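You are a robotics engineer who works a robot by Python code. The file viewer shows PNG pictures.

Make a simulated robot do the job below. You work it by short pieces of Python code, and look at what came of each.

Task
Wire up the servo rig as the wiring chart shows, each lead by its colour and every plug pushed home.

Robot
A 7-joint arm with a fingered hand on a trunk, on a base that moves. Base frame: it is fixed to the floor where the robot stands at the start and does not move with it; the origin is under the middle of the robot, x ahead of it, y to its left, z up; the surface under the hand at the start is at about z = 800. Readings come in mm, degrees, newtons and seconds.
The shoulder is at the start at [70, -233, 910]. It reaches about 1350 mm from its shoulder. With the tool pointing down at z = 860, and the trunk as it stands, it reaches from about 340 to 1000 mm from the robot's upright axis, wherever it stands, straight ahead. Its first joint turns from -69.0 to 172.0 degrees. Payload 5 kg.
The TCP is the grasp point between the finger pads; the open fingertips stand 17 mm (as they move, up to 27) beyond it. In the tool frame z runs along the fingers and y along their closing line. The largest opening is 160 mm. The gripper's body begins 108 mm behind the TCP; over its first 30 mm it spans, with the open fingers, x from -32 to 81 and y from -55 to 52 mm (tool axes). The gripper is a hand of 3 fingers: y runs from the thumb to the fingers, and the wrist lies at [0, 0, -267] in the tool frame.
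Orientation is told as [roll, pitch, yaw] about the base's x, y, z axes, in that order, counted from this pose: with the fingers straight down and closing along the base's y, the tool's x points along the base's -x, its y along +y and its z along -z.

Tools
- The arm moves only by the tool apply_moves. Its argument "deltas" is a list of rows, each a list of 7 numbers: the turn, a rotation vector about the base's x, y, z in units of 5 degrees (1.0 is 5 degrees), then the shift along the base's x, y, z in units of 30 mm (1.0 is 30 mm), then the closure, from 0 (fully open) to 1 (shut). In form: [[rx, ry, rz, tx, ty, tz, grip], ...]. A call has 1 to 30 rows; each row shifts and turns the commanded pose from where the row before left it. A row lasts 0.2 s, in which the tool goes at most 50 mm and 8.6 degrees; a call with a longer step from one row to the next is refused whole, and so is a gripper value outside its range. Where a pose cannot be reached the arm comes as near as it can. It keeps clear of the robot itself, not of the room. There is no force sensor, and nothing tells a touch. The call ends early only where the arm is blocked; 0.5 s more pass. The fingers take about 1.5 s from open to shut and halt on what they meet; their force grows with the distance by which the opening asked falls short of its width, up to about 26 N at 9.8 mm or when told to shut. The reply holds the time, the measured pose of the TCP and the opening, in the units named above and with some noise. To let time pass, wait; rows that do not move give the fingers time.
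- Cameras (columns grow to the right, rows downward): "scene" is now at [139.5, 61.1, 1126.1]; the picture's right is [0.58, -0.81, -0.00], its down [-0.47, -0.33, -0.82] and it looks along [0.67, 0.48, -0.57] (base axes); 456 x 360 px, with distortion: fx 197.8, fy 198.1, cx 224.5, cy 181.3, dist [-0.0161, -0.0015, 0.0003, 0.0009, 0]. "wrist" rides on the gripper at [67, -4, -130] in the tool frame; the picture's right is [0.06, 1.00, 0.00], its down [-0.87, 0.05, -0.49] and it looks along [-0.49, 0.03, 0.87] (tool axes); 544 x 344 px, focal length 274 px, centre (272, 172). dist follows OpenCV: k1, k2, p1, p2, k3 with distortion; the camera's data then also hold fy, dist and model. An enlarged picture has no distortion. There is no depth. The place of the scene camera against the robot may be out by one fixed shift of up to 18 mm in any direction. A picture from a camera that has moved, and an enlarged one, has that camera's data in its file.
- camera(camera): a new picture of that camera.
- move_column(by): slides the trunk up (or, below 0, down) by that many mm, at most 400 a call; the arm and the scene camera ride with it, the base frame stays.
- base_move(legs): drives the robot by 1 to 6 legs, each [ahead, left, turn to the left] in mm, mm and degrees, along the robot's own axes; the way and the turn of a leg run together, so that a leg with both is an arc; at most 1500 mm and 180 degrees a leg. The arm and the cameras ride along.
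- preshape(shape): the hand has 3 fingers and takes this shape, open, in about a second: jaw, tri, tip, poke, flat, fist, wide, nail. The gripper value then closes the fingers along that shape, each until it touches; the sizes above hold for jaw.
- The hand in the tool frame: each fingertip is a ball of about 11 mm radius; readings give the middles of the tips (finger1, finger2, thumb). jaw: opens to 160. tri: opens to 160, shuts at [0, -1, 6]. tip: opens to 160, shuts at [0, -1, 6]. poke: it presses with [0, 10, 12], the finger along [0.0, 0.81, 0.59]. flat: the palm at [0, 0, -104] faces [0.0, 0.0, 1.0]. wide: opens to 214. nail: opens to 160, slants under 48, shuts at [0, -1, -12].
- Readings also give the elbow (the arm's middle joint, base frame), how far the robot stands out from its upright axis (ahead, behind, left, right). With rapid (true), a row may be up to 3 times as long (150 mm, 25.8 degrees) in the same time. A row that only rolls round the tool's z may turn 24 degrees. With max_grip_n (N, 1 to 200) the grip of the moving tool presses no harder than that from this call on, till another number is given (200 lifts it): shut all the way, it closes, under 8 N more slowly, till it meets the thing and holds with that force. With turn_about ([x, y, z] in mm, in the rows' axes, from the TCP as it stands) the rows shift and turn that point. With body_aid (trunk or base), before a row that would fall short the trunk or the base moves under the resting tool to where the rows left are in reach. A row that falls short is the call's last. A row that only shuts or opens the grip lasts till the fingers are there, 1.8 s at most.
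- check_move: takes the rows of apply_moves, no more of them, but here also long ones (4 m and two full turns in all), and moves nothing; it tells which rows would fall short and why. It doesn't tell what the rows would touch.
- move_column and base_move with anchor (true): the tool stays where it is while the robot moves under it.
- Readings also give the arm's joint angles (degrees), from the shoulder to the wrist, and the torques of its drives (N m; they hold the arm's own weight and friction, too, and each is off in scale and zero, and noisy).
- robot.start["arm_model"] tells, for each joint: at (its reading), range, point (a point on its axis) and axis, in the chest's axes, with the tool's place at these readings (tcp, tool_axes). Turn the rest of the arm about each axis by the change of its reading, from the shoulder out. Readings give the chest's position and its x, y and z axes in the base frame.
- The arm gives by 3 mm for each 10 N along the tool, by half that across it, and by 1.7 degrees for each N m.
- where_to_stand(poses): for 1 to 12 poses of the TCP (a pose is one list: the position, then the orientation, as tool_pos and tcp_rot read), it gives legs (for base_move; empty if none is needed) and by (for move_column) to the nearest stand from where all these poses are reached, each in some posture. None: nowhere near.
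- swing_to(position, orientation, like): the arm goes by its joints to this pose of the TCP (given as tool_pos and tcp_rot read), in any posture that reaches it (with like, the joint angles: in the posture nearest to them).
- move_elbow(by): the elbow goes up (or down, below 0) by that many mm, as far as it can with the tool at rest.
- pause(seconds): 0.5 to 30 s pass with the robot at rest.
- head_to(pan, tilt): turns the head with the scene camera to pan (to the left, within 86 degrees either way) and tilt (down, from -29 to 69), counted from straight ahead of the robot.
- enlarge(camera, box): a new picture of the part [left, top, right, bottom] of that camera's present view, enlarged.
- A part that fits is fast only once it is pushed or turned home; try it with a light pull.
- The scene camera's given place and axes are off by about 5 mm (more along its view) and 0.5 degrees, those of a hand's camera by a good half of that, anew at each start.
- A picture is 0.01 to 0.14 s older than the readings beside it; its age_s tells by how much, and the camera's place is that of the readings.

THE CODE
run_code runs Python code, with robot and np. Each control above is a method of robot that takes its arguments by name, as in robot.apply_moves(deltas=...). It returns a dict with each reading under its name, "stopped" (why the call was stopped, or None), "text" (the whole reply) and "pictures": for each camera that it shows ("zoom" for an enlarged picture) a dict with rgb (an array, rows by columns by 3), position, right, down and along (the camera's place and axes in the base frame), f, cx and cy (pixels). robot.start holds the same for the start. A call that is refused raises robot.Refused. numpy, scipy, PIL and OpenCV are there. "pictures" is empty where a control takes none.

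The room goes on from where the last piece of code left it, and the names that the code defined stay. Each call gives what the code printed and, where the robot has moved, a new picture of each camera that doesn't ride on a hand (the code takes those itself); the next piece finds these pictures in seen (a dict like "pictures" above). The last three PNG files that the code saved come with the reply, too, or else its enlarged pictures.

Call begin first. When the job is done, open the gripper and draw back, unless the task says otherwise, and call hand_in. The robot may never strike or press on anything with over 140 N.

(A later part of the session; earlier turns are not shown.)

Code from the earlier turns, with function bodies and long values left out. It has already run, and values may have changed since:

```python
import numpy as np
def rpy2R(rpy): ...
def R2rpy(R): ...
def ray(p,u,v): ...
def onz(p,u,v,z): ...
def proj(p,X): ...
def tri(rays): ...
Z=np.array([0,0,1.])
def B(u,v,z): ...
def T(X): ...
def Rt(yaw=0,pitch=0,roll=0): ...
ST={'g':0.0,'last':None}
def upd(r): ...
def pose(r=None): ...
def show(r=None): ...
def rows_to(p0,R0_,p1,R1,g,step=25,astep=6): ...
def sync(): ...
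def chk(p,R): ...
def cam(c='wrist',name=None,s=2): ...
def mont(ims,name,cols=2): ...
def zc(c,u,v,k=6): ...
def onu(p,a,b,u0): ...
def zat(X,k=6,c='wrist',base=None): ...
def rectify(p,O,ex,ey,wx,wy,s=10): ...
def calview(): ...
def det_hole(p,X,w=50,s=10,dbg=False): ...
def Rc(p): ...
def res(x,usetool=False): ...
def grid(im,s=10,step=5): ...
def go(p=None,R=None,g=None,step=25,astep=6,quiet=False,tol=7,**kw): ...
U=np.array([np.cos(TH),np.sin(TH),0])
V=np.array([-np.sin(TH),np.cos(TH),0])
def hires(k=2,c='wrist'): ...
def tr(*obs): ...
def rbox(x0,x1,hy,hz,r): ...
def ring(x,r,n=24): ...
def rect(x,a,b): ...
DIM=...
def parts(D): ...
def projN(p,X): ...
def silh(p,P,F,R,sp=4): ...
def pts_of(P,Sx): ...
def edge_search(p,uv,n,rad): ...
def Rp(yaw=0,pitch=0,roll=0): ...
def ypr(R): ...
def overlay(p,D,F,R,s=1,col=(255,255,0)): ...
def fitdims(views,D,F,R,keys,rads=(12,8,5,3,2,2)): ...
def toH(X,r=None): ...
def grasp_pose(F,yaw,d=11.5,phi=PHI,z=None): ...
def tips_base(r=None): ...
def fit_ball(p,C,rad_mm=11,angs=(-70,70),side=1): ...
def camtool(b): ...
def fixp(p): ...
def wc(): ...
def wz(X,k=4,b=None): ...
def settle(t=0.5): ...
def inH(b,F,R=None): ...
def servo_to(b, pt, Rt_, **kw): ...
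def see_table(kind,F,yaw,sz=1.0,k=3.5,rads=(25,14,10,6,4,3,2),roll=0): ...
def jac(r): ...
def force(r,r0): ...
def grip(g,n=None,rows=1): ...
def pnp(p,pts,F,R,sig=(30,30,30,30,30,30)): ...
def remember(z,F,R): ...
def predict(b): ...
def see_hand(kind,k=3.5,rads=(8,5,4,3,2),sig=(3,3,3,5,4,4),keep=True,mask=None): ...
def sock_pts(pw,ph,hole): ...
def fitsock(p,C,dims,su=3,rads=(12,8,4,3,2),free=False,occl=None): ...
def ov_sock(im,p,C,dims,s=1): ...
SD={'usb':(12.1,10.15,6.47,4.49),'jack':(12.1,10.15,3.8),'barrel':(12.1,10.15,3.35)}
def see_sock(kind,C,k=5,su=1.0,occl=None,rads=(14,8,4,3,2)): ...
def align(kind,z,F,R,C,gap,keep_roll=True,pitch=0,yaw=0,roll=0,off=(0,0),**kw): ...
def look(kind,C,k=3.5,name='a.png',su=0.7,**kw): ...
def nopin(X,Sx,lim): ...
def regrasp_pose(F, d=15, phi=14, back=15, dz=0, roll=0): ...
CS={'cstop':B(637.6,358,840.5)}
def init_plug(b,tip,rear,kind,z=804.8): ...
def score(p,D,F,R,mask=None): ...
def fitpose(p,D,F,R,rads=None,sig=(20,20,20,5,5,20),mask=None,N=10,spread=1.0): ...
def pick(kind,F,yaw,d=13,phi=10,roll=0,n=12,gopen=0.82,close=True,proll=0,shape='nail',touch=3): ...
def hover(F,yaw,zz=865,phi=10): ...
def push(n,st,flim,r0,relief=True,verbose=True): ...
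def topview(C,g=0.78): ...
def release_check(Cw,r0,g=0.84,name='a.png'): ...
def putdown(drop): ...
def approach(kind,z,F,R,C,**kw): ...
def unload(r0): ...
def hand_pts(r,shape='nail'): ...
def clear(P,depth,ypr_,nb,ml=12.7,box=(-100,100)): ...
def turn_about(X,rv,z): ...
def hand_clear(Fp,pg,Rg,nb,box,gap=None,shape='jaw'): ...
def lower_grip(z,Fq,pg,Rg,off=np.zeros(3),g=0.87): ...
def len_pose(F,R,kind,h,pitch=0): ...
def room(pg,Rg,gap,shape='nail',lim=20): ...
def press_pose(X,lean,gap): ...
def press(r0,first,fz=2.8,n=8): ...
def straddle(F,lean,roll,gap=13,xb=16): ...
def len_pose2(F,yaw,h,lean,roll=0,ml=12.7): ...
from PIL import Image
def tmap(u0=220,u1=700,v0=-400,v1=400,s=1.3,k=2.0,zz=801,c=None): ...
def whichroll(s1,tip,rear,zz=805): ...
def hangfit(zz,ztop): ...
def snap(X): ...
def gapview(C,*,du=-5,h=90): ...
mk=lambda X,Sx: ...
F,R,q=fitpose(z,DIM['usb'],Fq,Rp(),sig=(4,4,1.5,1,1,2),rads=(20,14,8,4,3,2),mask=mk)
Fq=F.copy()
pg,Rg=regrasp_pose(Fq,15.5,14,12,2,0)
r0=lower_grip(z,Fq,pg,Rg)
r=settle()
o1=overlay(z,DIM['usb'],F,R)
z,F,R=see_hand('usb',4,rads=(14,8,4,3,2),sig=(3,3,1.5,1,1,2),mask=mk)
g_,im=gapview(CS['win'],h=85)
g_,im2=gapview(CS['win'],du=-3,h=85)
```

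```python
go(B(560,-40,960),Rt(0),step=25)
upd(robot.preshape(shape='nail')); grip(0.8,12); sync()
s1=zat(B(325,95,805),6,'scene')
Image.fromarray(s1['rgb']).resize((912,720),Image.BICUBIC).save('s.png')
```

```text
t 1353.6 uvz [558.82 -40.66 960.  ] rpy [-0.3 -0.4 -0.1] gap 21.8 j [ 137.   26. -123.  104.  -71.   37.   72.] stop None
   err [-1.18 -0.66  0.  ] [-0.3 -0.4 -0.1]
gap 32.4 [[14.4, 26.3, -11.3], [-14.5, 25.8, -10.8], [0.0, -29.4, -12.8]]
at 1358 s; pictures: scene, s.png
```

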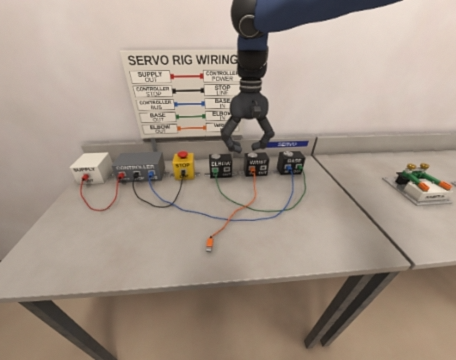

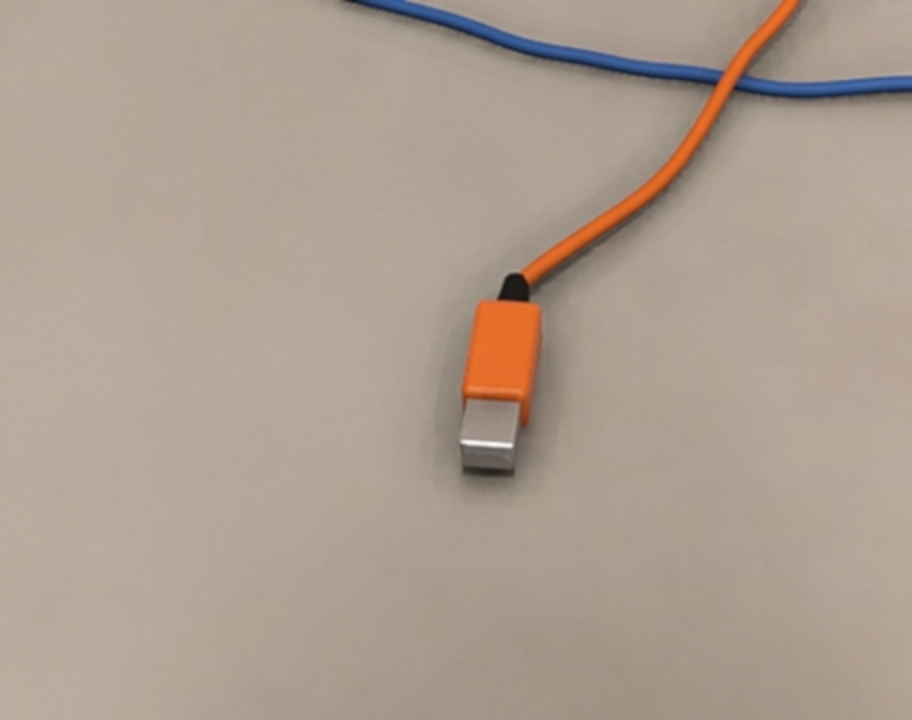

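```python
F,yw=init_plug(s1,(488/2,455/2),(516/2,280/2),'usb',805); print(T(F),yw)
yw=yw%360
pg,Rg=grasp_pose(F,yw,14,10); ph=pg.copy(); ph[2]=930
go(B(420,70,950),Rt(80),step=25,astep=8)
print(chk(ph,Rg))
go(ph,Rg,step=20,astep=8)
ph[2]=865; go(ph,step=15); sync(); settle()
z,F,R=see_table('usb',F,yw)
mont([overlay(z,DIM['usb'],F,R)],'a.png')
Image.fromarray(wc()['rgb']).resize((1088,688)).save('w.png')
```

```text
len 46.92290695091811 yaw 170.78725631976488
[311.54  87.36 805.  ] 170.78725631976488
t 1360.3 uvz [422.37  71.2  950.6 ] rpy [ 0.1  0.2 80.3] gap 33.2 j [ 142.   21. -118.  119.  -60.   38.   16.] stop None
   err [2.37 1.2  0.6 ] [-0.18  0.13  0.3 ]
every row is in reach
fingertips at the last pose, as now bent (base frame): [[316.0, 168.0, 941.0], [288.0, 158.0, 942.0], [284.0, 215.0, 942.0]]
t 1363.5 uvz [337.72  82.39 931.3 ] rpy [   0.    0. -179.] gap 33.2 j [ 148.   19. -120.  130.  -48.   37.  -71.] stop None
   err [ 0.56 -2.14  1.3 ] [0.   0.   0.21]
t 1365.0 uvz [337.56  84.12 865.8 ] rpy [   0.     0.  -179.1] gap 33.2 j [ 142.   17. -122.  132.  -47.   29.  -70.] stop None
   err [ 0.41 -0.4   0.8 ] [0.   0.   0.11]
plug [308.3   90.66 803.7 ] [171.26   1.26   2.7 ] q 0.78 inH [ 29.44  -6.72 -61.33] [-9.65  1.22  2.73]
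at 1366 s; pictures: scene, a.png, w.png
```

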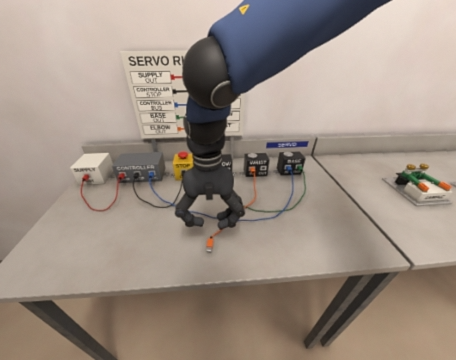

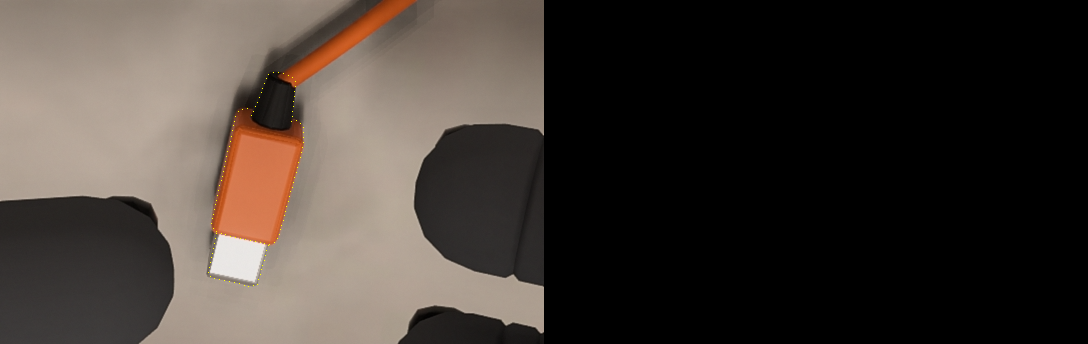

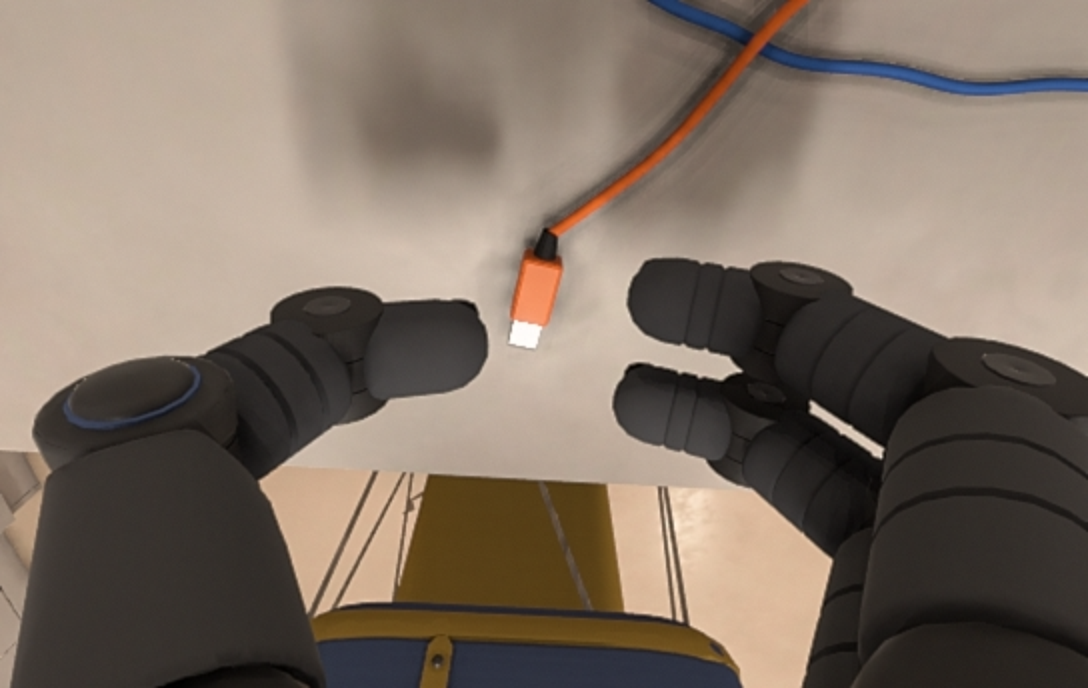

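```python
z,F,R=pick('usb',F,ypr(R)[0],d=14,phi=10,roll=3,gopen=0.79)
show()
```

```text
plug [308.25  90.84 803.59] [170.88   0.56   0.56] q 0.74 inH [ 29.48  -6.89 -61.44] [-10.03   0.52   0.58]
plug [308.06  89.95 804.71] [170.9    2.11  -0.28] q 0.87 inH [ 25.74  -4.3  -19.14] [-10.11   2.16  -3.35]
plug [308.34  91.28 806.14] [171.14   2.53   0.15] q 0.88 inH [25.46 -4.74 -0.03] [-9.95  2.68 -2.99]
  F [ 0.17  0.37 -0.94]
  F [ 0.47  0.55 -0.85]
  F [0.49 2.1  1.67]
  F [0.28 1.35 5.34]
plug [308.56  91.47 805.65] [171.5    2.31   0.2 ] q 0.86 inH [25.28 -2.92  5.77] [-9.41  2.58 -2.38]
gap 6.5 [[15.2, 7.6, -11.7], [-16.1, 14.3, -12.3], [-0.1, -19.3, -14.5]]
[0.59 1.47 3.7 ]
plug [307.4   90.88 805.87] [-178.3    3.6   -1. ] q 0.6 inH [26.32 -1.82  6.53] [ 0.61  4.31 -3.66]
t 1375.8 uvz [334.76  88.65 799.2 ] rpy [   2.7   -0.6 -179.1] gap 6.5 j [ 137.   12. -124.  132.  -47.   23.  -68.] stop None
at 1376 s; pictures: scene, a.png
```

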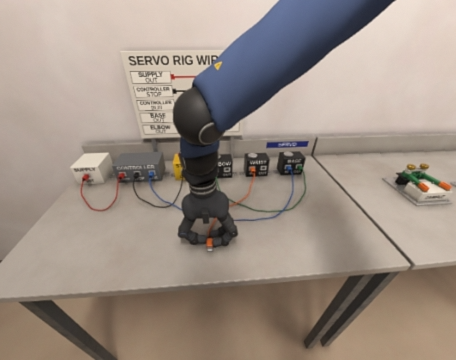

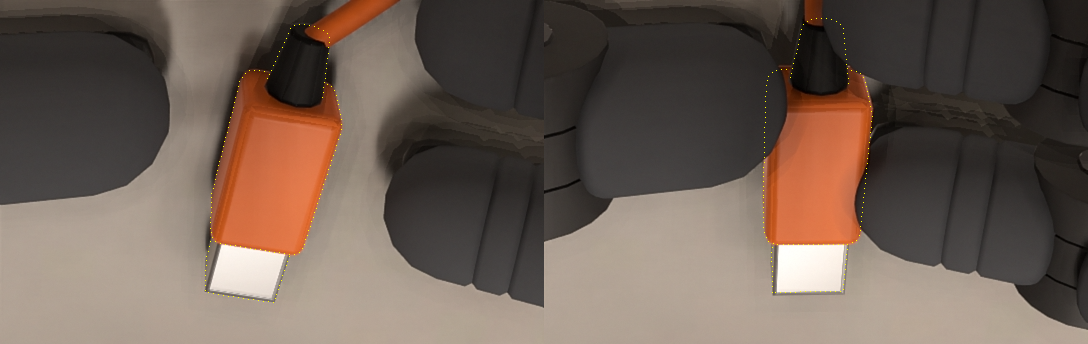

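```python
go(ST['p']+1.0*Z,quiet=True); grip(0.82,8); go(ST['p']+30*Z,step=8); settle()
F[2]=805.3
z,F,R=see_table('usb',F,ypr(R)[0])
mont([overlay(z,DIM['usb'],F,R)],'a.png')
Image.fromarray(wc()['rgb']).resize((1088,688)).save('w.png')
```

```text
gap 29.4 [[14.4, 25.2, -11.7], [-15.3, 25.6, -11.6], [-0.1, -28.1, -14.3]]
t 1378.9 uvz [333.94  87.77 828.2 ] rpy [   2.7   -0.7 -179.1] gap 29.5 j [ 140.   13. -123.  132.  -47.   26.  -68.] stop None
   err [ 0.8  -0.09 -0.72] [0.09 0.38 0.11]
plug [307.69  95.71 806.89] [165.91   2.57   0.18] q 0.88 inH [ 25.41  -8.95 -22.46] [-15.13   2.46  -2.82]
at 1379 s; pictures: scene, a.png, w.png
```

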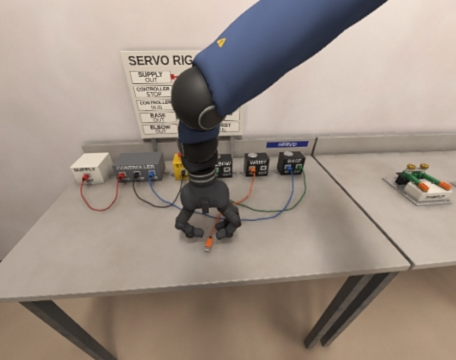

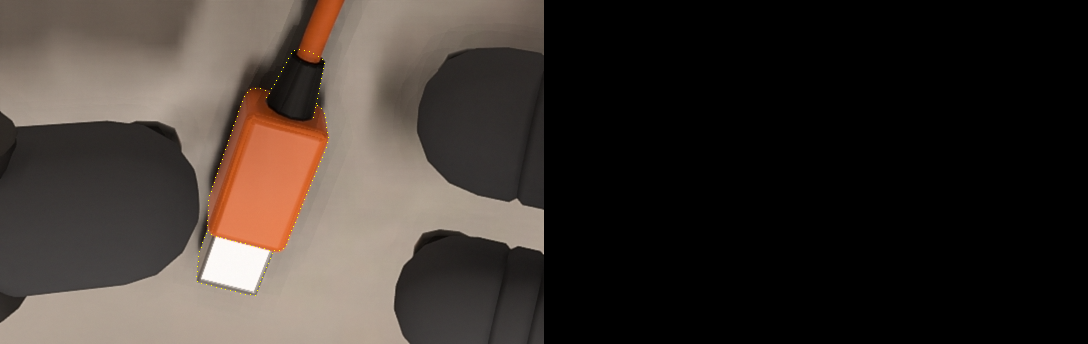

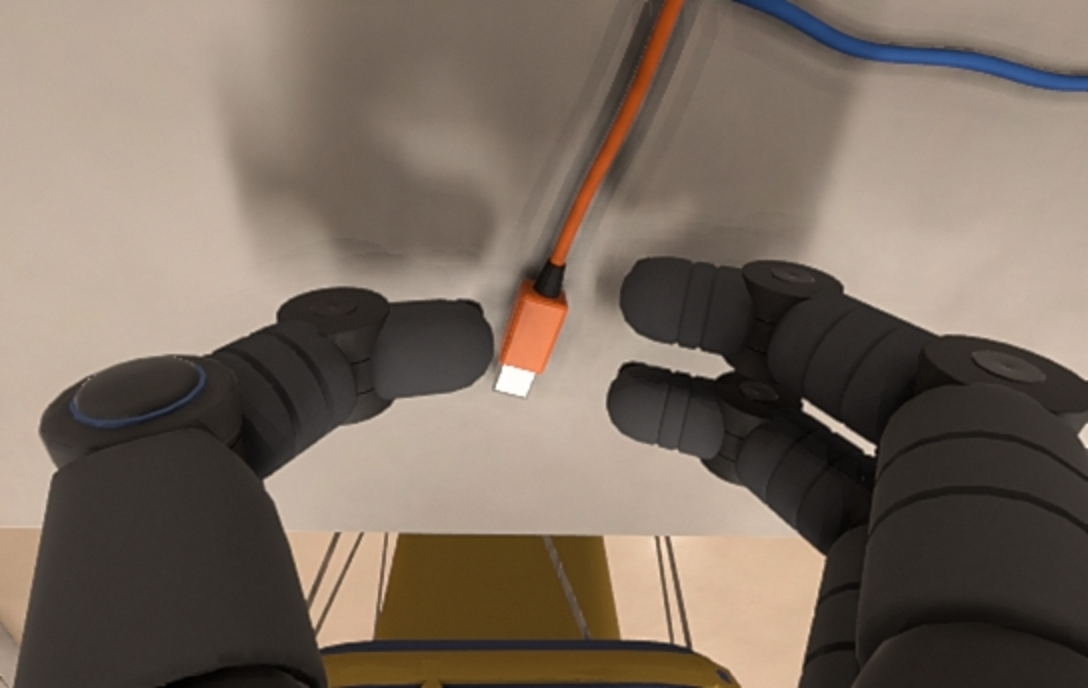

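```python
F[2]=805.5
z,F,R=pick('usb',F,ypr(R)[0],d=14,phi=10,roll=3,gopen=0.82)
show()
zz=zat(B(480,10,810),2.4,'scene'); Image.fromarray(zz['rgb']).resize((912,720),Image.BICUBIC).save('s.png')
```

```text
plug [307.68  95.72 806.87] [165.93   2.67   0.09] q 0.87 inH [ 25.42  -8.96 -22.48] [-15.11   2.56  -2.91]
plug [309.39  95.8  805.02] [165.83   2.6    0.11] q 0.88 inH [ 24.41  -5.06 -19.51] [-10.05   2.64  -2.57]
plug [308.97  96.14 806.02] [165.99   2.69   0.35] q 0.84 inH [25.82 -3.11  0.39] [-9.92  2.28 -2.93]
  F [0.47 0.21 0.44]
  F [0.27 0.44 0.06]
  F [0.17 0.25 1.25]
  F [0.3  1.28 4.57]
plug [308.36  95.02 807.14] [166.03   2.34   0.34] q 0.9 inH [24.93 -3.5   6.18] [-9.86  2.73 -2.22]
gap 6.6 [[14.5, 10.2, -12.3], [-15.4, 13.0, -11.7], [0.2, -17.5, -14.1]]
[0.28 1.84 4.1 ]
plug [308.33  96.18 807.76] [168.58   2.79  -0.35] q 0.63 inH [25.13 -4.54  7.23] [-7.33  3.28 -3.  ]
t 1389.2 uvz [332.62  89.8  799.  ] rpy [   2.6   -0.6 -184.3] gap 6.6 j [ 137.   12. -124.  132.  -47.   23.  -63.] stop None
at 1389 s; pictures: scene, a.png, s.png
```

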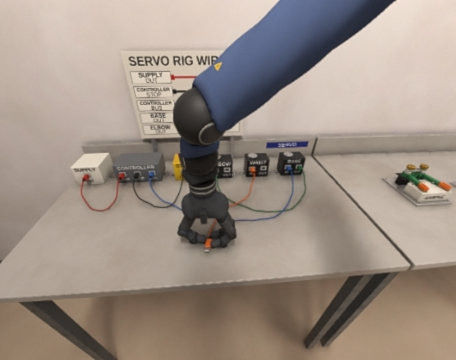

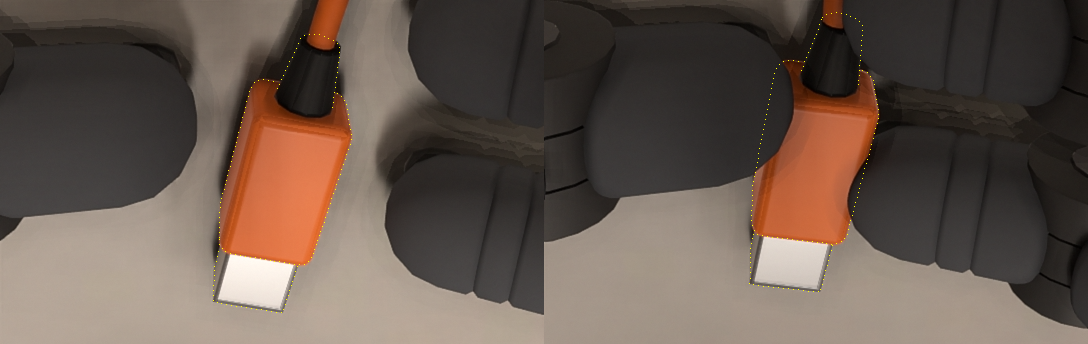

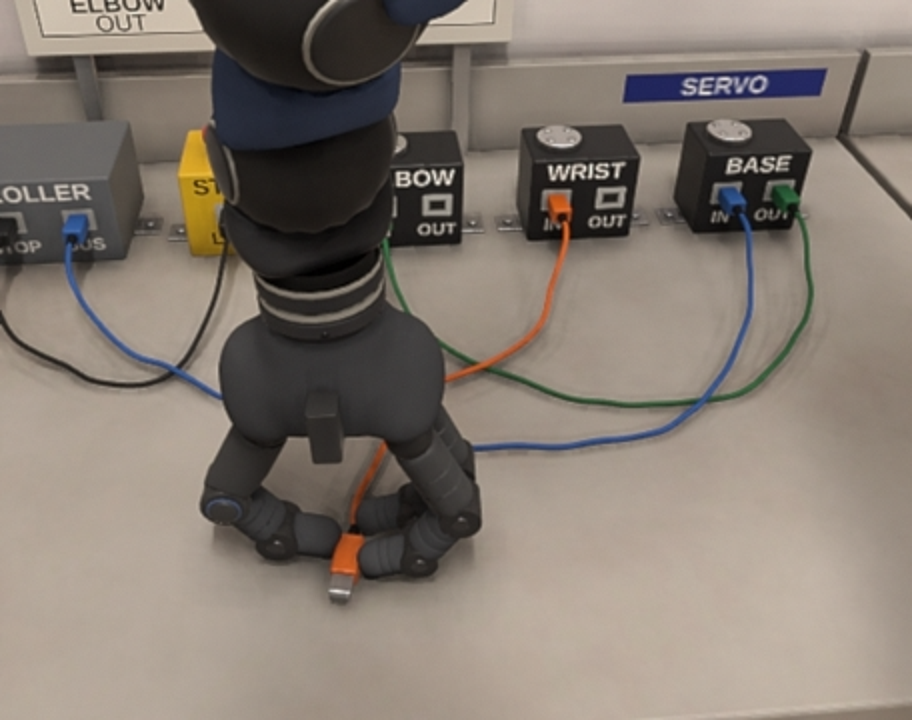

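```python
go(ST['p']+B(8,-3,18),step=4); r0=settle()
z,F,R=see_hand('usb',3.5,rads=(14,8,5,3,2),sig=(4,4,2,10,4,6)); o1=overlay(z,DIM['usb'],F,R)
go(B(385,92,850),Rt(125,0,3),step=12,astep=6)
go(B(460,85,865),Rt(72,0,3),step=12,astep=6)
go(B(520,48,868),Rt(32,0,3),step=12,astep=6)
go(B(558,14,862),Rt(8,0,3),step=10,astep=5); settle()
z,F,R=see_hand('usb',3.5,rads=(14,8,5,3,2),sig=(4,4,2,10,4,6))
mont([o1,overlay(z,DIM['usb'],F,R)],'a.png')
b=wc(); Image.fromarray(b['rgb']).resize((1088,688)).save('w.png')
zz=zat(B(520,10,810),2.4,'scene'); Image.fromarray(zz['rgb']).resize((912,720),Image.BICUBIC).save('s.png')
```

```text
t 1390.5 uvz [341.33  86.55 816.3 ] rpy [   2.6   -0.8 -184.2] gap 5.7 j [ 138.   13. -124.  131.  -48.   25.  -64.] stop None
   err [ 0.32  0.08 -1.33] [0.22 0.25 0.11]
plug [316.07  93.91 821.98] [168.34   3.02  -0.2 ] q 0.65 inH [25.69 -4.58  6.27] [-7.53  3.35 -2.92]
t 1393.3 uvz [384.45  92.4  848.6 ] rpy [  3.1   0.2 125. ] gap 4.9 j [ 137.   16. -122.  124.  -52.   31.  -20.] stop None
   err [-0.55  0.4  -1.4 ] [-0.22 -0.03 -0.  ]
t 1395.5 uvz [458.56  85.93 862.8 ] rpy [ 3.2 -0.1 71.8] gap 4.6 j [ 133.   18. -121.  116.  -57.   33.   23.] stop None
   err [-1.44  0.93 -2.2 ] [ 0.16  0.16 -0.2 ]
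t 1397.4 uvz [520.31  49.95 866.7 ] rpy [ 2.9  0.2 31.8] gap 4.1 j [ 130.   22. -121.  110.  -62.   32.   54.] stop None
   err [ 0.31  1.95 -1.3 ] [-0.19  0.12 -0.2 ]
t 1399.0 uvz [556.76  14.37 860.8 ] rpy [2.9 0.2 8. ] gap 4.1 j [ 128.   25. -121.  106.  -64.   30.   72.] stop None
   err [-1.24  0.37 -1.2 ] [-0.13  0.18  0.  ]
plug [582.87  12.65 865.3 ] [ 0.12  4.16 -1.  ] q 0.68 inH [25.72 -4.74  5.25] [-8.04  3.58 -3.84]
at 1399 s; pictures: scene, a.png, w.png, s.png
```

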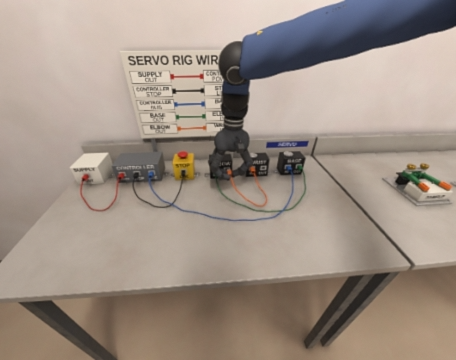

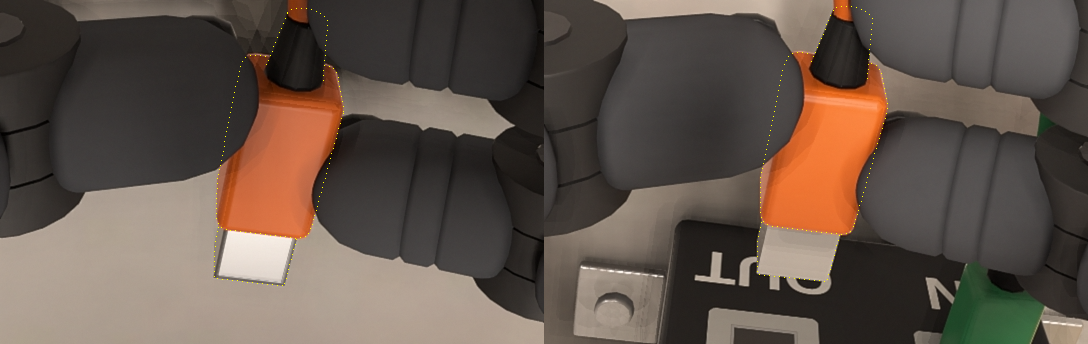

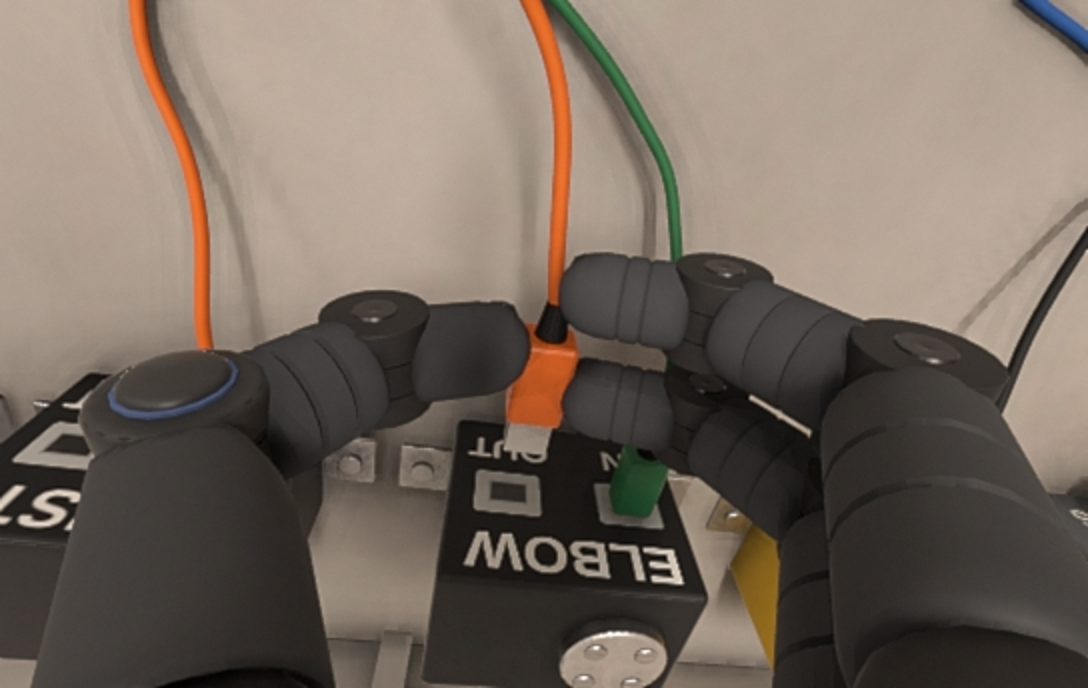

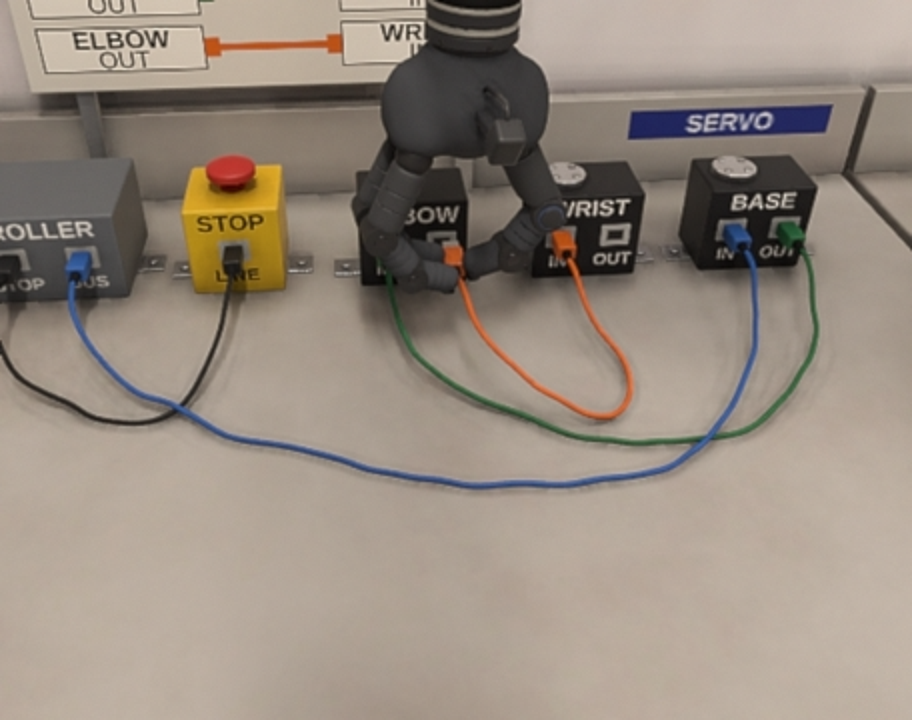

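```python
C=onu(b,506/2,492/2,638.5); print(T(C))
zs,C=see_sock('usb',C,su=10)
P=hand_pts(ST['last'],'nail')
print(ST['last']['fingertips'])
for ro in (0,2,3,4):
  for pi in (2.5,5):
    print(ro,pi,[clear(P,dp,[0,pi,ro],46,box=(-17,72)) for dp in (-4,6,12.7)])
```

```text
[638.5   14.62 839.31]
sock [637.6   15.25 840.21] q 0.83
[[15.1, 10.5, -10.9], [-15.2, 13.2, -10.5], [0.0, -17.9, -13.2]]
0 2.5 [array([-1.2,  2.2, 19. ]), array([-2. ,  2.3,  9. ]), array([-2. ,  2.9,  2.3])]
0 5 [array([-0.5,  3.2, 18.4]), array([-0.8,  3.4,  8.4]), array([-0.8,  4.5,  1.7])]
2 2.5 [array([ 0.2,  3.6, 19. ]), array([-0.6,  3.5,  9. ]), array([-0.6,  4.3,  2.3])]
2 5 [array([ 1. ,  4.6, 18.3]), array([0.4, 4.9, 8.3]), array([0.4, 5.9, 1.6])]
3 2.5 [array([ 0.9,  4.4, 18.9]), array([0. , 4.2, 8.9]), array([0. , 5. , 2.2])]
3 5 [array([ 1.7,  5.3, 18.2]), array([1.1, 5.6, 8.2]), array([1.1, 6.5, 1.5])]
4 2.5 [array([ 1.6,  5.1, 18.9]), array([0.7, 4.8, 8.9]), array([0.7, 5.7, 2.2])]
4 5 [array([ 2.4,  6.1, 18.2]), array([1.7, 6.3, 8.2]), array([1.7, 7.2, 1.5])]
at 1399 s; pictures: 2878_zoom.png
```

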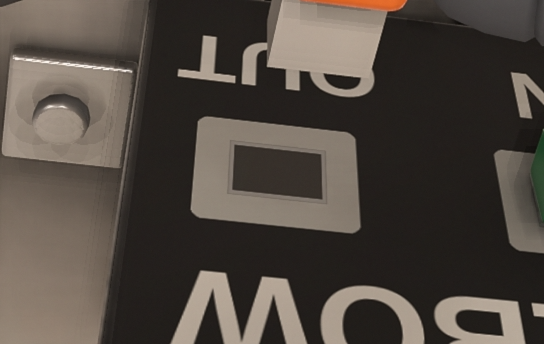

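```python
kw=dict(keep_roll=False,pitch=5,roll=3.5)
align('usb',z,F,R,C,5,off=(0,10),**kw); r0=settle()
z,F,R=see_hand('usb',3.5)
z,F,R,C,e=approach('usb',z,F,R,C,**kw)
print(e, force(ST['last'],r0))
```

```text
t 1401.3 uvz [594.08  16.16 848.3 ] rpy [7.4 0.2 7.4] gap 4.1 j [ 125.   26. -121.  102.  -62.   31.   69.] stop None
   err [-0.94 -1.02 -0.24] [-0.15 -0.05 -0.13]
plug [620.18  13.55 852.91] [-0.01  5.23  3.81] q 0.68 inH [25.34 -4.75  5.72] [-8.03  4.01 -3.69]
sock [638.38  14.62 840.08] q 0.58
t 1402.6 uvz [595.04  17.73 836.4 ] rpy [7.6 0.1 7.5] gap 4.1 j [ 125.   25. -122.  102.  -60.   30.   69.] stop None
   err [-1.55 -0.46 -0.31] [ 0.37  0.1  -0.07]
plug [621.26  14.85 840.84] [-0.09  5.26  4.11] q 0.66 inH [25.35 -4.84  5.76] [-8.19  4.12 -3.48]
sock [638.81  14.96 840.07] q 0.59 | tip-sock [-4.9  -0.12 -0.4 ] F-sock [-17.54  -0.1    0.77]
[-4.9  -0.12 -0.4 ] [-0.04 -0.18  0.74]
at 1403 s; pictures: scene, a.png
```

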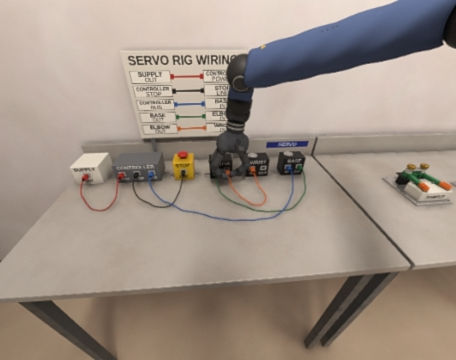

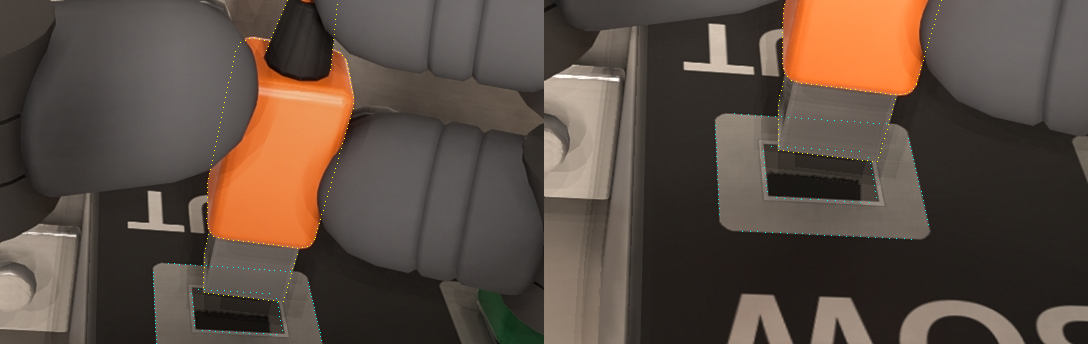

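```python
go(ST['p']-e[1]*V-e[2]*Z+1.0*U,quiet=True); r0=settle()
print(push(7,1.5,7.5,r0))
z,F,R,C2=look('usb',C,su=0.7,k=4)
```

```text
F [-0.79 -0.53  2.22] tcp [597.7   16.82 836.89] 4.1
  F [ 0.32 -0.35  0.8 ] tcp [599.66  16.7  837.82] 4.1
  F [-0.3  -0.4   1.65] tcp [600.04  16.21 836.46] 4.1
  F [-2.13 -0.74  1.62] tcp [600.36  16.91 837.37] 3.7
  F [-6.53 -1.48  1.85] tcp [600.93  16.39 837.7 ] 3.8
  F [-11.03  -2.9    0.35] tcp [601.68  15.83 837.85] 3.7
True
plug [626.55  13.73 842.92] [0.64 7.28 4.38] q 0.58 inH [24.37 -4.59  5.78] [-7.66  6.17 -3.08]
sock [638.4   13.75 840.88] q 0.59 | tip-sock [0.75 0.12 0.42] F-sock [-11.85  -0.02   2.03]
at 1410 s; pictures: scene, a.png
```

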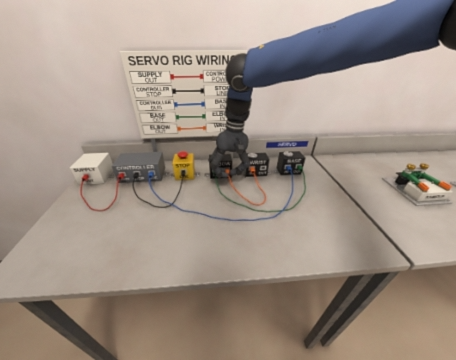

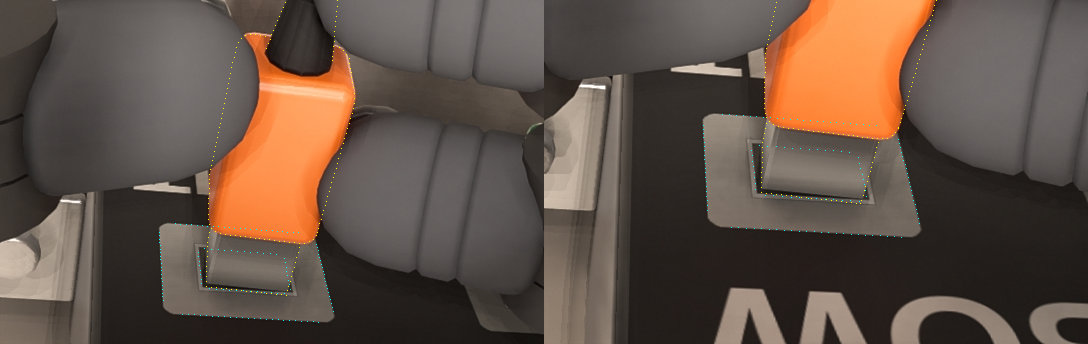

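```python
unload(r0); go(ST['p']-3.5*U,step=2,quiet=True); r=settle(); print(force(r,r0))
z,F,R,C2=look('usb',C,su=0.7,k=4)
P=hand_pts(ST['last'],'nail')
for ro in (0,1,2,3):
  for pi in (2.5,4,5.5):
    print(ro,pi,[clear(P,dp,[0,pi,ro],46,box=(-17,72)) for dp in (-2,2,6)])
```

```text
unloaded [-1.65 -1.01  0.66]
[-0.09 -0.59  2.04]
plug [624.85  14.52 842.33] [-0.21  5.18  4.62] q 0.64 inH [25.28 -4.82  5.56] [-8.3   4.02 -2.99]
sock [638.69  14.1  840.66] q 0.62 | tip-sock [-1.2   0.37  0.52] F-sock [-13.84   0.42   1.67]
0 2.5 [array([-2.7,  0.8, 16.6]), array([-2.8,  0.5, 12.6]), array([-2.8,  1.1,  8.6])]
0 4 [array([-2.2,  1.3, 16.3]), array([-2.2,  1.1, 12.3]), array([-2.2,  1.8,  8.3])]
0 5.5 [array([-2.2,  1.9, 15.9]), array([-2.2,  1.8, 11.9]), array([-2.2,  2.5,  7.9])]
1 2.5 [array([-2.2,  1.5, 16.5]), array([-2.2,  1.2, 12.5]), array([-2.3,  1.7,  8.5])]
1 4 [array([-1.9,  2.1, 16.2]), array([-1.9,  1.8, 12.2]), array([-1.9,  2.4,  8.2])]
1 5.5 [array([-1.5,  2.6, 15.8]), array([-1.5,  2.5, 11.8]), array([-1.5,  3.1,  7.8])]
2 2.5 [array([-1.6,  2.2, 16.5]), array([-1.6,  1.9, 12.5]), array([-1.7,  2.4,  8.5])]
2 4 [array([-1.2,  2.8, 16.2]), array([-1.2,  2.5, 12.2]), array([-1.2,  3.1,  8.2])]
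2 5.5 [array([-0.8,  3.3, 15.8]), array([-0.8,  3.2, 11.8]), array([-0.8,  3.8,  7.8])]
3 2.5 [array([-0.9,  2.9, 16.5]), array([-0.9,  2.6, 12.5]), array([-1.1,  3. ,  8.5])]
3 4 [array([-0.5,  3.5, 16.2]), array([-0.5,  3.3, 12.2]), array([-0.5,  3.8,  8.2])]
3 5.5 [array([-0.1,  4. , 15.7]), array([-0.1,  4. , 11.7]), array([-0.1,  4.5,  7.7])]
at 1415 s; pictures: scene, a.png
```

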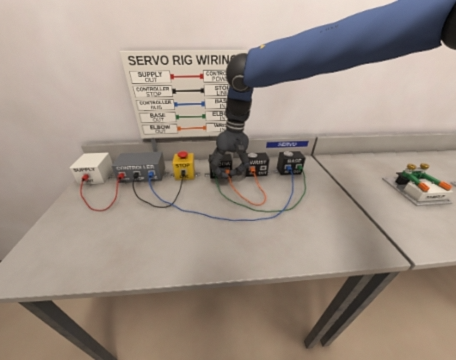

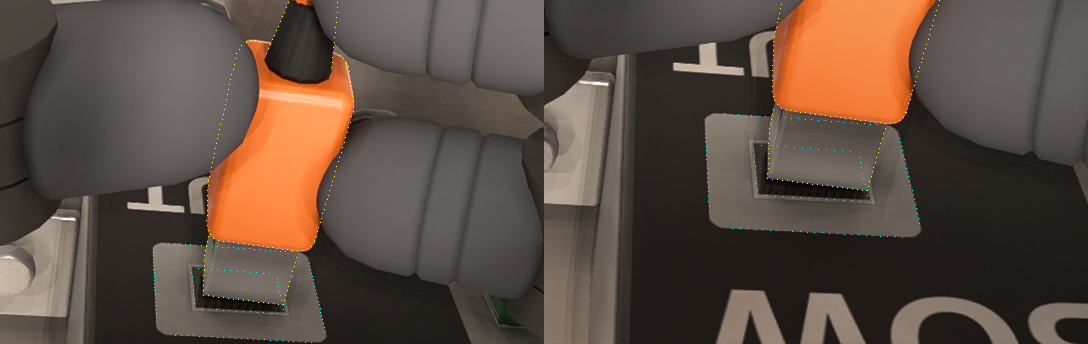

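```python
kw=dict(keep_roll=False,pitch=4.5,roll=2.6)
align('usb',z,F,R,C2,1.8,**kw); r=settle(); print(force(r,r0))
z,F,R,C2=look('usb',C2,su=0.7,k=4)
```

```text
t 1415.5 uvz [596.9   17.32 836.3 ] rpy [ 5.6 -0.4  7.8] gap 3.3 j [ 125.   24. -122.  102.  -62.   29.   69.] stop None
   err [-2.19 -0.23 -0.86] [ 0.46  0.02 -0.15]
[-0.68  0.01  2.2 ]
plug [623.11  14.82 841.59] [-0.48  4.06  2.82] q 0.62 inH [25.37 -5.1   5.74] [-8.83  3.57 -2.52]
sock [638.53  14.77 839.66] q 0.59 | tip-sock [-2.75 -0.06  1.03] F-sock [-15.42   0.05   1.93]
at 1416 s; pictures: scene, a.png
```

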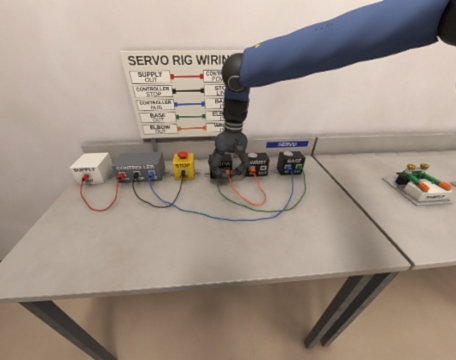

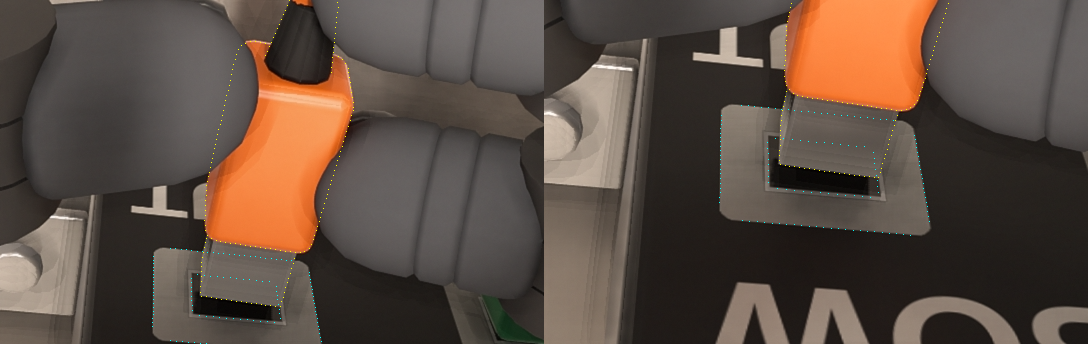

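```python
go(ST['p']-0.8*Z+0.8*U,quiet=True); r=settle(); print(force(r,r0))
for i in range(2):
    z,F,R,C2=look('usb',C2,su=10,k=4); settle()
```

```text
[-1.89 -0.2   3.31]
plug [623.32  15.7  841.77] [-0.37  4.23  3.25] q 0.64 inH [25.41 -5.04  5.81] [-8.73  3.78 -2.2 ]
sock [638.04  15.53 839.88] q 0.59 | tip-sock [-2.06  0.09  0.95] F-sock [-14.72   0.17   1.89]
plug [623.33  15.72 841.68] [-0.35  4.25  3.19] q 0.64 inH [25.42 -5.03  5.81] [-8.71  3.8  -2.27]
sock [638.01  15.55 839.84] q 0.61 | tip-sock [-2.01  0.09  0.9 ] F-sock [-14.67   0.17   1.84]
at 1418 s; pictures: scene, a.png
```

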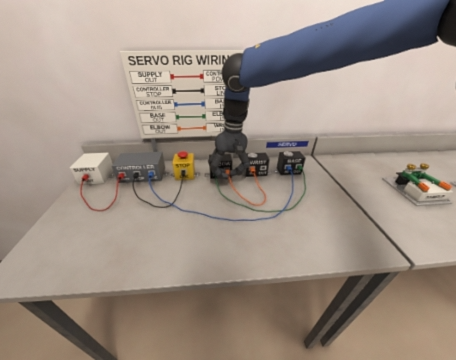

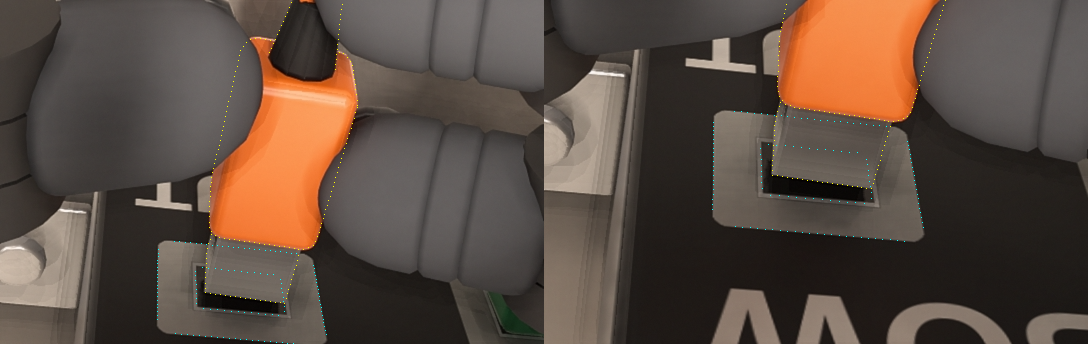

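```python
print(SD['usb'])
go(ST['p']+2.5*Z-0.5*U,quiet=True); r=settle(); print(force(r,r0))
z,F,R,C2=look('usb',C2,su=10,k=4)
kw=dict(keep_roll=False,pitch=7.2,roll=3.0)
align('usb',z,F,R,C2,2.5,off=(0,0.5),**kw); r=settle(); print(force(r,r0))
z,F,R,C2=look('usb',C2,su=10,k=4)
```

```text
(12.1, 10.15, 6.47, 4.49)
[-0.29  0.54  0.82]
plug [622.95  14.82 843.25] [-0.22  4.4   2.73] q 0.63 inH [25.44 -4.96  5.63] [-8.55  3.84 -2.61]
sock [637.55  14.45 840.9 ] q 0.59 | tip-sock [-1.94  0.32  1.38] F-sock [-14.6    0.37   2.35]
t 1419.9 uvz [598.26  16.97 838.2 ] rpy [5.9 2.1 7.9] gap 3.8 j [ 125.   24. -122.  100.  -63.   32.   67.] stop None
   err [-0.41 -0.16 -1.68] [ 0.13 -0.26 -0.26]
[-0.16  0.51  0.13]
plug [622.69  16.01 842.59] [-0.14  6.98  2.84] q 0.62 inH [25.37 -4.93  5.68] [-8.51  3.91 -2.73]
sock [637.68  15.4  839.6 ] q 0.61 | tip-sock [-2.38  0.58  1.45] F-sock [-14.99   0.61   2.99]
at 1420 s; pictures: scene, a.png
```

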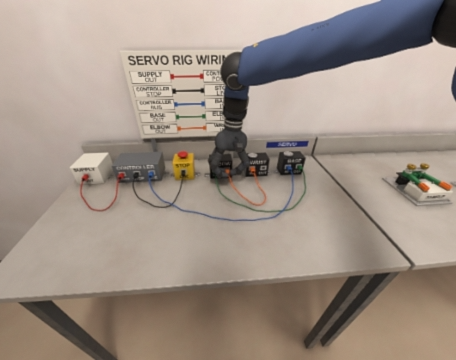

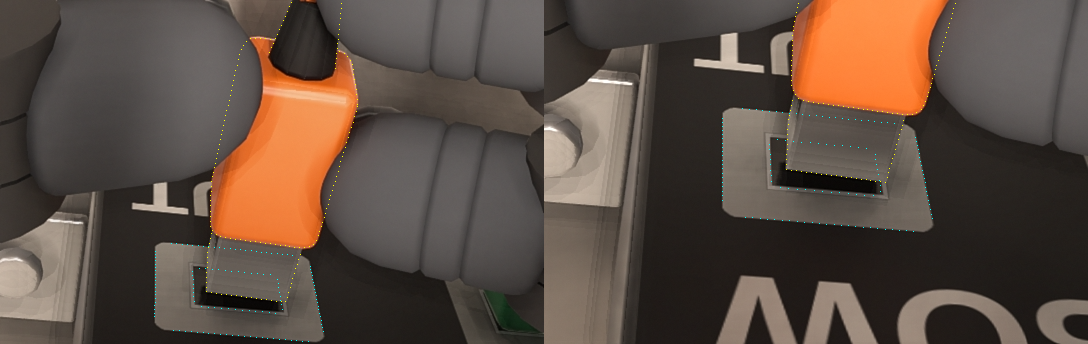

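```python
r0=settle()
for i in range(3):
    e=T(F+R[:,0]*12.7-C2)
    if abs(e[1])<0.3 and -0.35<e[2]<0.15: break
    go(ST['p']-e[1]*V-(e[2]+0.1)*Z+(-1.5-e[0])*U*0.7,quiet=True); r=settle(); print(force(r,r0))
    z,F,R,C2=look('usb',C2,su=10,k=4)
    if force(r,r0)[2]>3.5: break
```

```text
[-0.29 -0.04  1.36]
plug [624.83  15.1  840.77] [-0.11  6.98  2.72] q 0.62 inH [25.41 -4.84  5.58] [-8.39  3.93 -2.97]
sock [638.87  15.73 839.26] q 0.56 | tip-sock [-1.43 -0.66 -0.04] F-sock [-14.04  -0.64   1.51]
[-0.76 -0.33  0.77]
plug [623.12  14.8  841.76] [-0.07  6.94  2.66] q 0.63 inH [25.43 -4.87  5.58] [-8.43  3.89 -3.01]
sock [637.7   15.1  840.41] q 0.57 | tip-sock [-1.97 -0.31 -0.18] F-sock [-14.58  -0.3    1.36]
[-1.13 -0.09  0.99]
plug [623.13  14.83 841.75] [-0.06  6.98  2.67] q 0.62 inH [25.44 -4.86  5.56] [-8.43  3.93 -3.01]
sock [637.71  15.12 840.34] q 0.58 | tip-sock [-1.98 -0.3  -0.13] F-sock [-14.58  -0.29   1.41]
at 1424 s; pictures: scene, a.png
```

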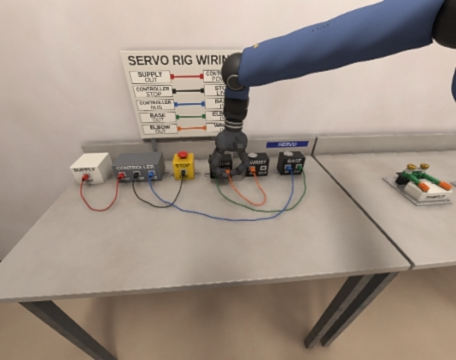

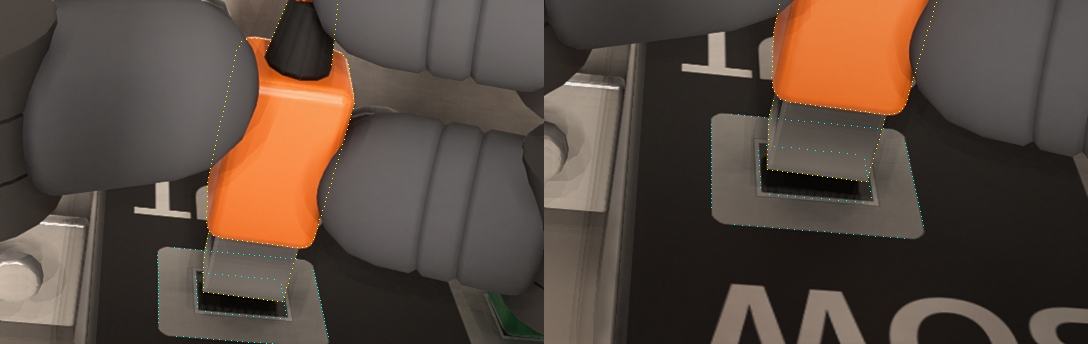

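```python
for i in range(7):
    go(ST['p']+1.3*U-(0.1*Z if i>1 else 0),quiet=True,tol=20); r=settle(); f_=force(r,r0); print(f_,r['finger_gap'])
    if f_[0]<-7.5: break
z,F,R,C2=look('usb',C2,su=1,k=4)
```

```text
[ 0.23 -0.25  0.91] 3.6
[-1.59 -0.25  0.96] 3.3
[-3.71 -0.94  1.59] 3.5
[-5.15 -1.25  1.61] 3.5
[-7.59 -1.05  2.01] 3.5
plug [629.04  13.99 841.02] [0.2  4.17 2.41] q 0.48 inH [25.49 -4.52  5.64] [-7.98  1.13 -3.26]
sock [638.52  14.01 839.3 ] q 0.55 | tip-sock [3.19 0.03 0.8 ] F-sock [-9.48 -0.02  1.72]
at 1429 s; pictures: scene, a.png
```

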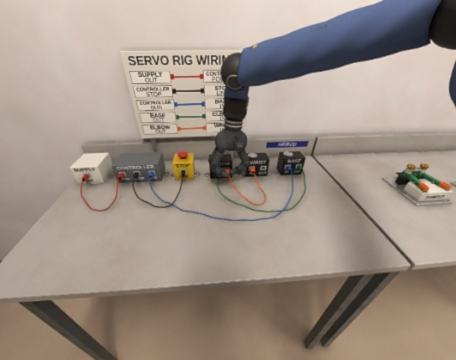

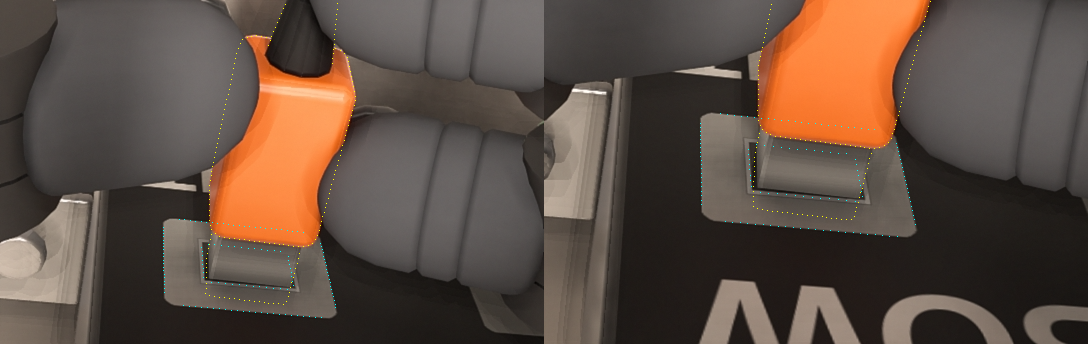

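```python
go(ST['p']-0.9*Z,quiet=True,tol=20); r=settle(); print(force(r,r0))
for i in range(4):
    go(ST['p']+1.1*U-0.3*Z,quiet=True,tol=20); r=settle(); f_=force(r,r0); print(f_,r['finger_gap'])
    if f_[0]<-12 or f_[2]>6: break
z,F,R,C2=look('usb',C2,su=1,k=4)
```

```text
[-8.5  -0.75  4.72]
[-8.19 -0.59  4.37] 3.7
[-7.74 -0.79  3.95] 3.7
[-10.81  -2.9    6.4 ] 3.7
plug [629.56  14.71 842.03] [-0.61  2.15  2.22] q 0.55 inH [25.43 -4.77  6.28] [-8.58 -0.66 -3.55]
sock [637.08  14.61 840.69] q 0.43 | tip-sock [ 5.17 -0.04  0.87] F-sock [-7.52  0.1   1.35]
at 1432 s; pictures: scene, a.png
```

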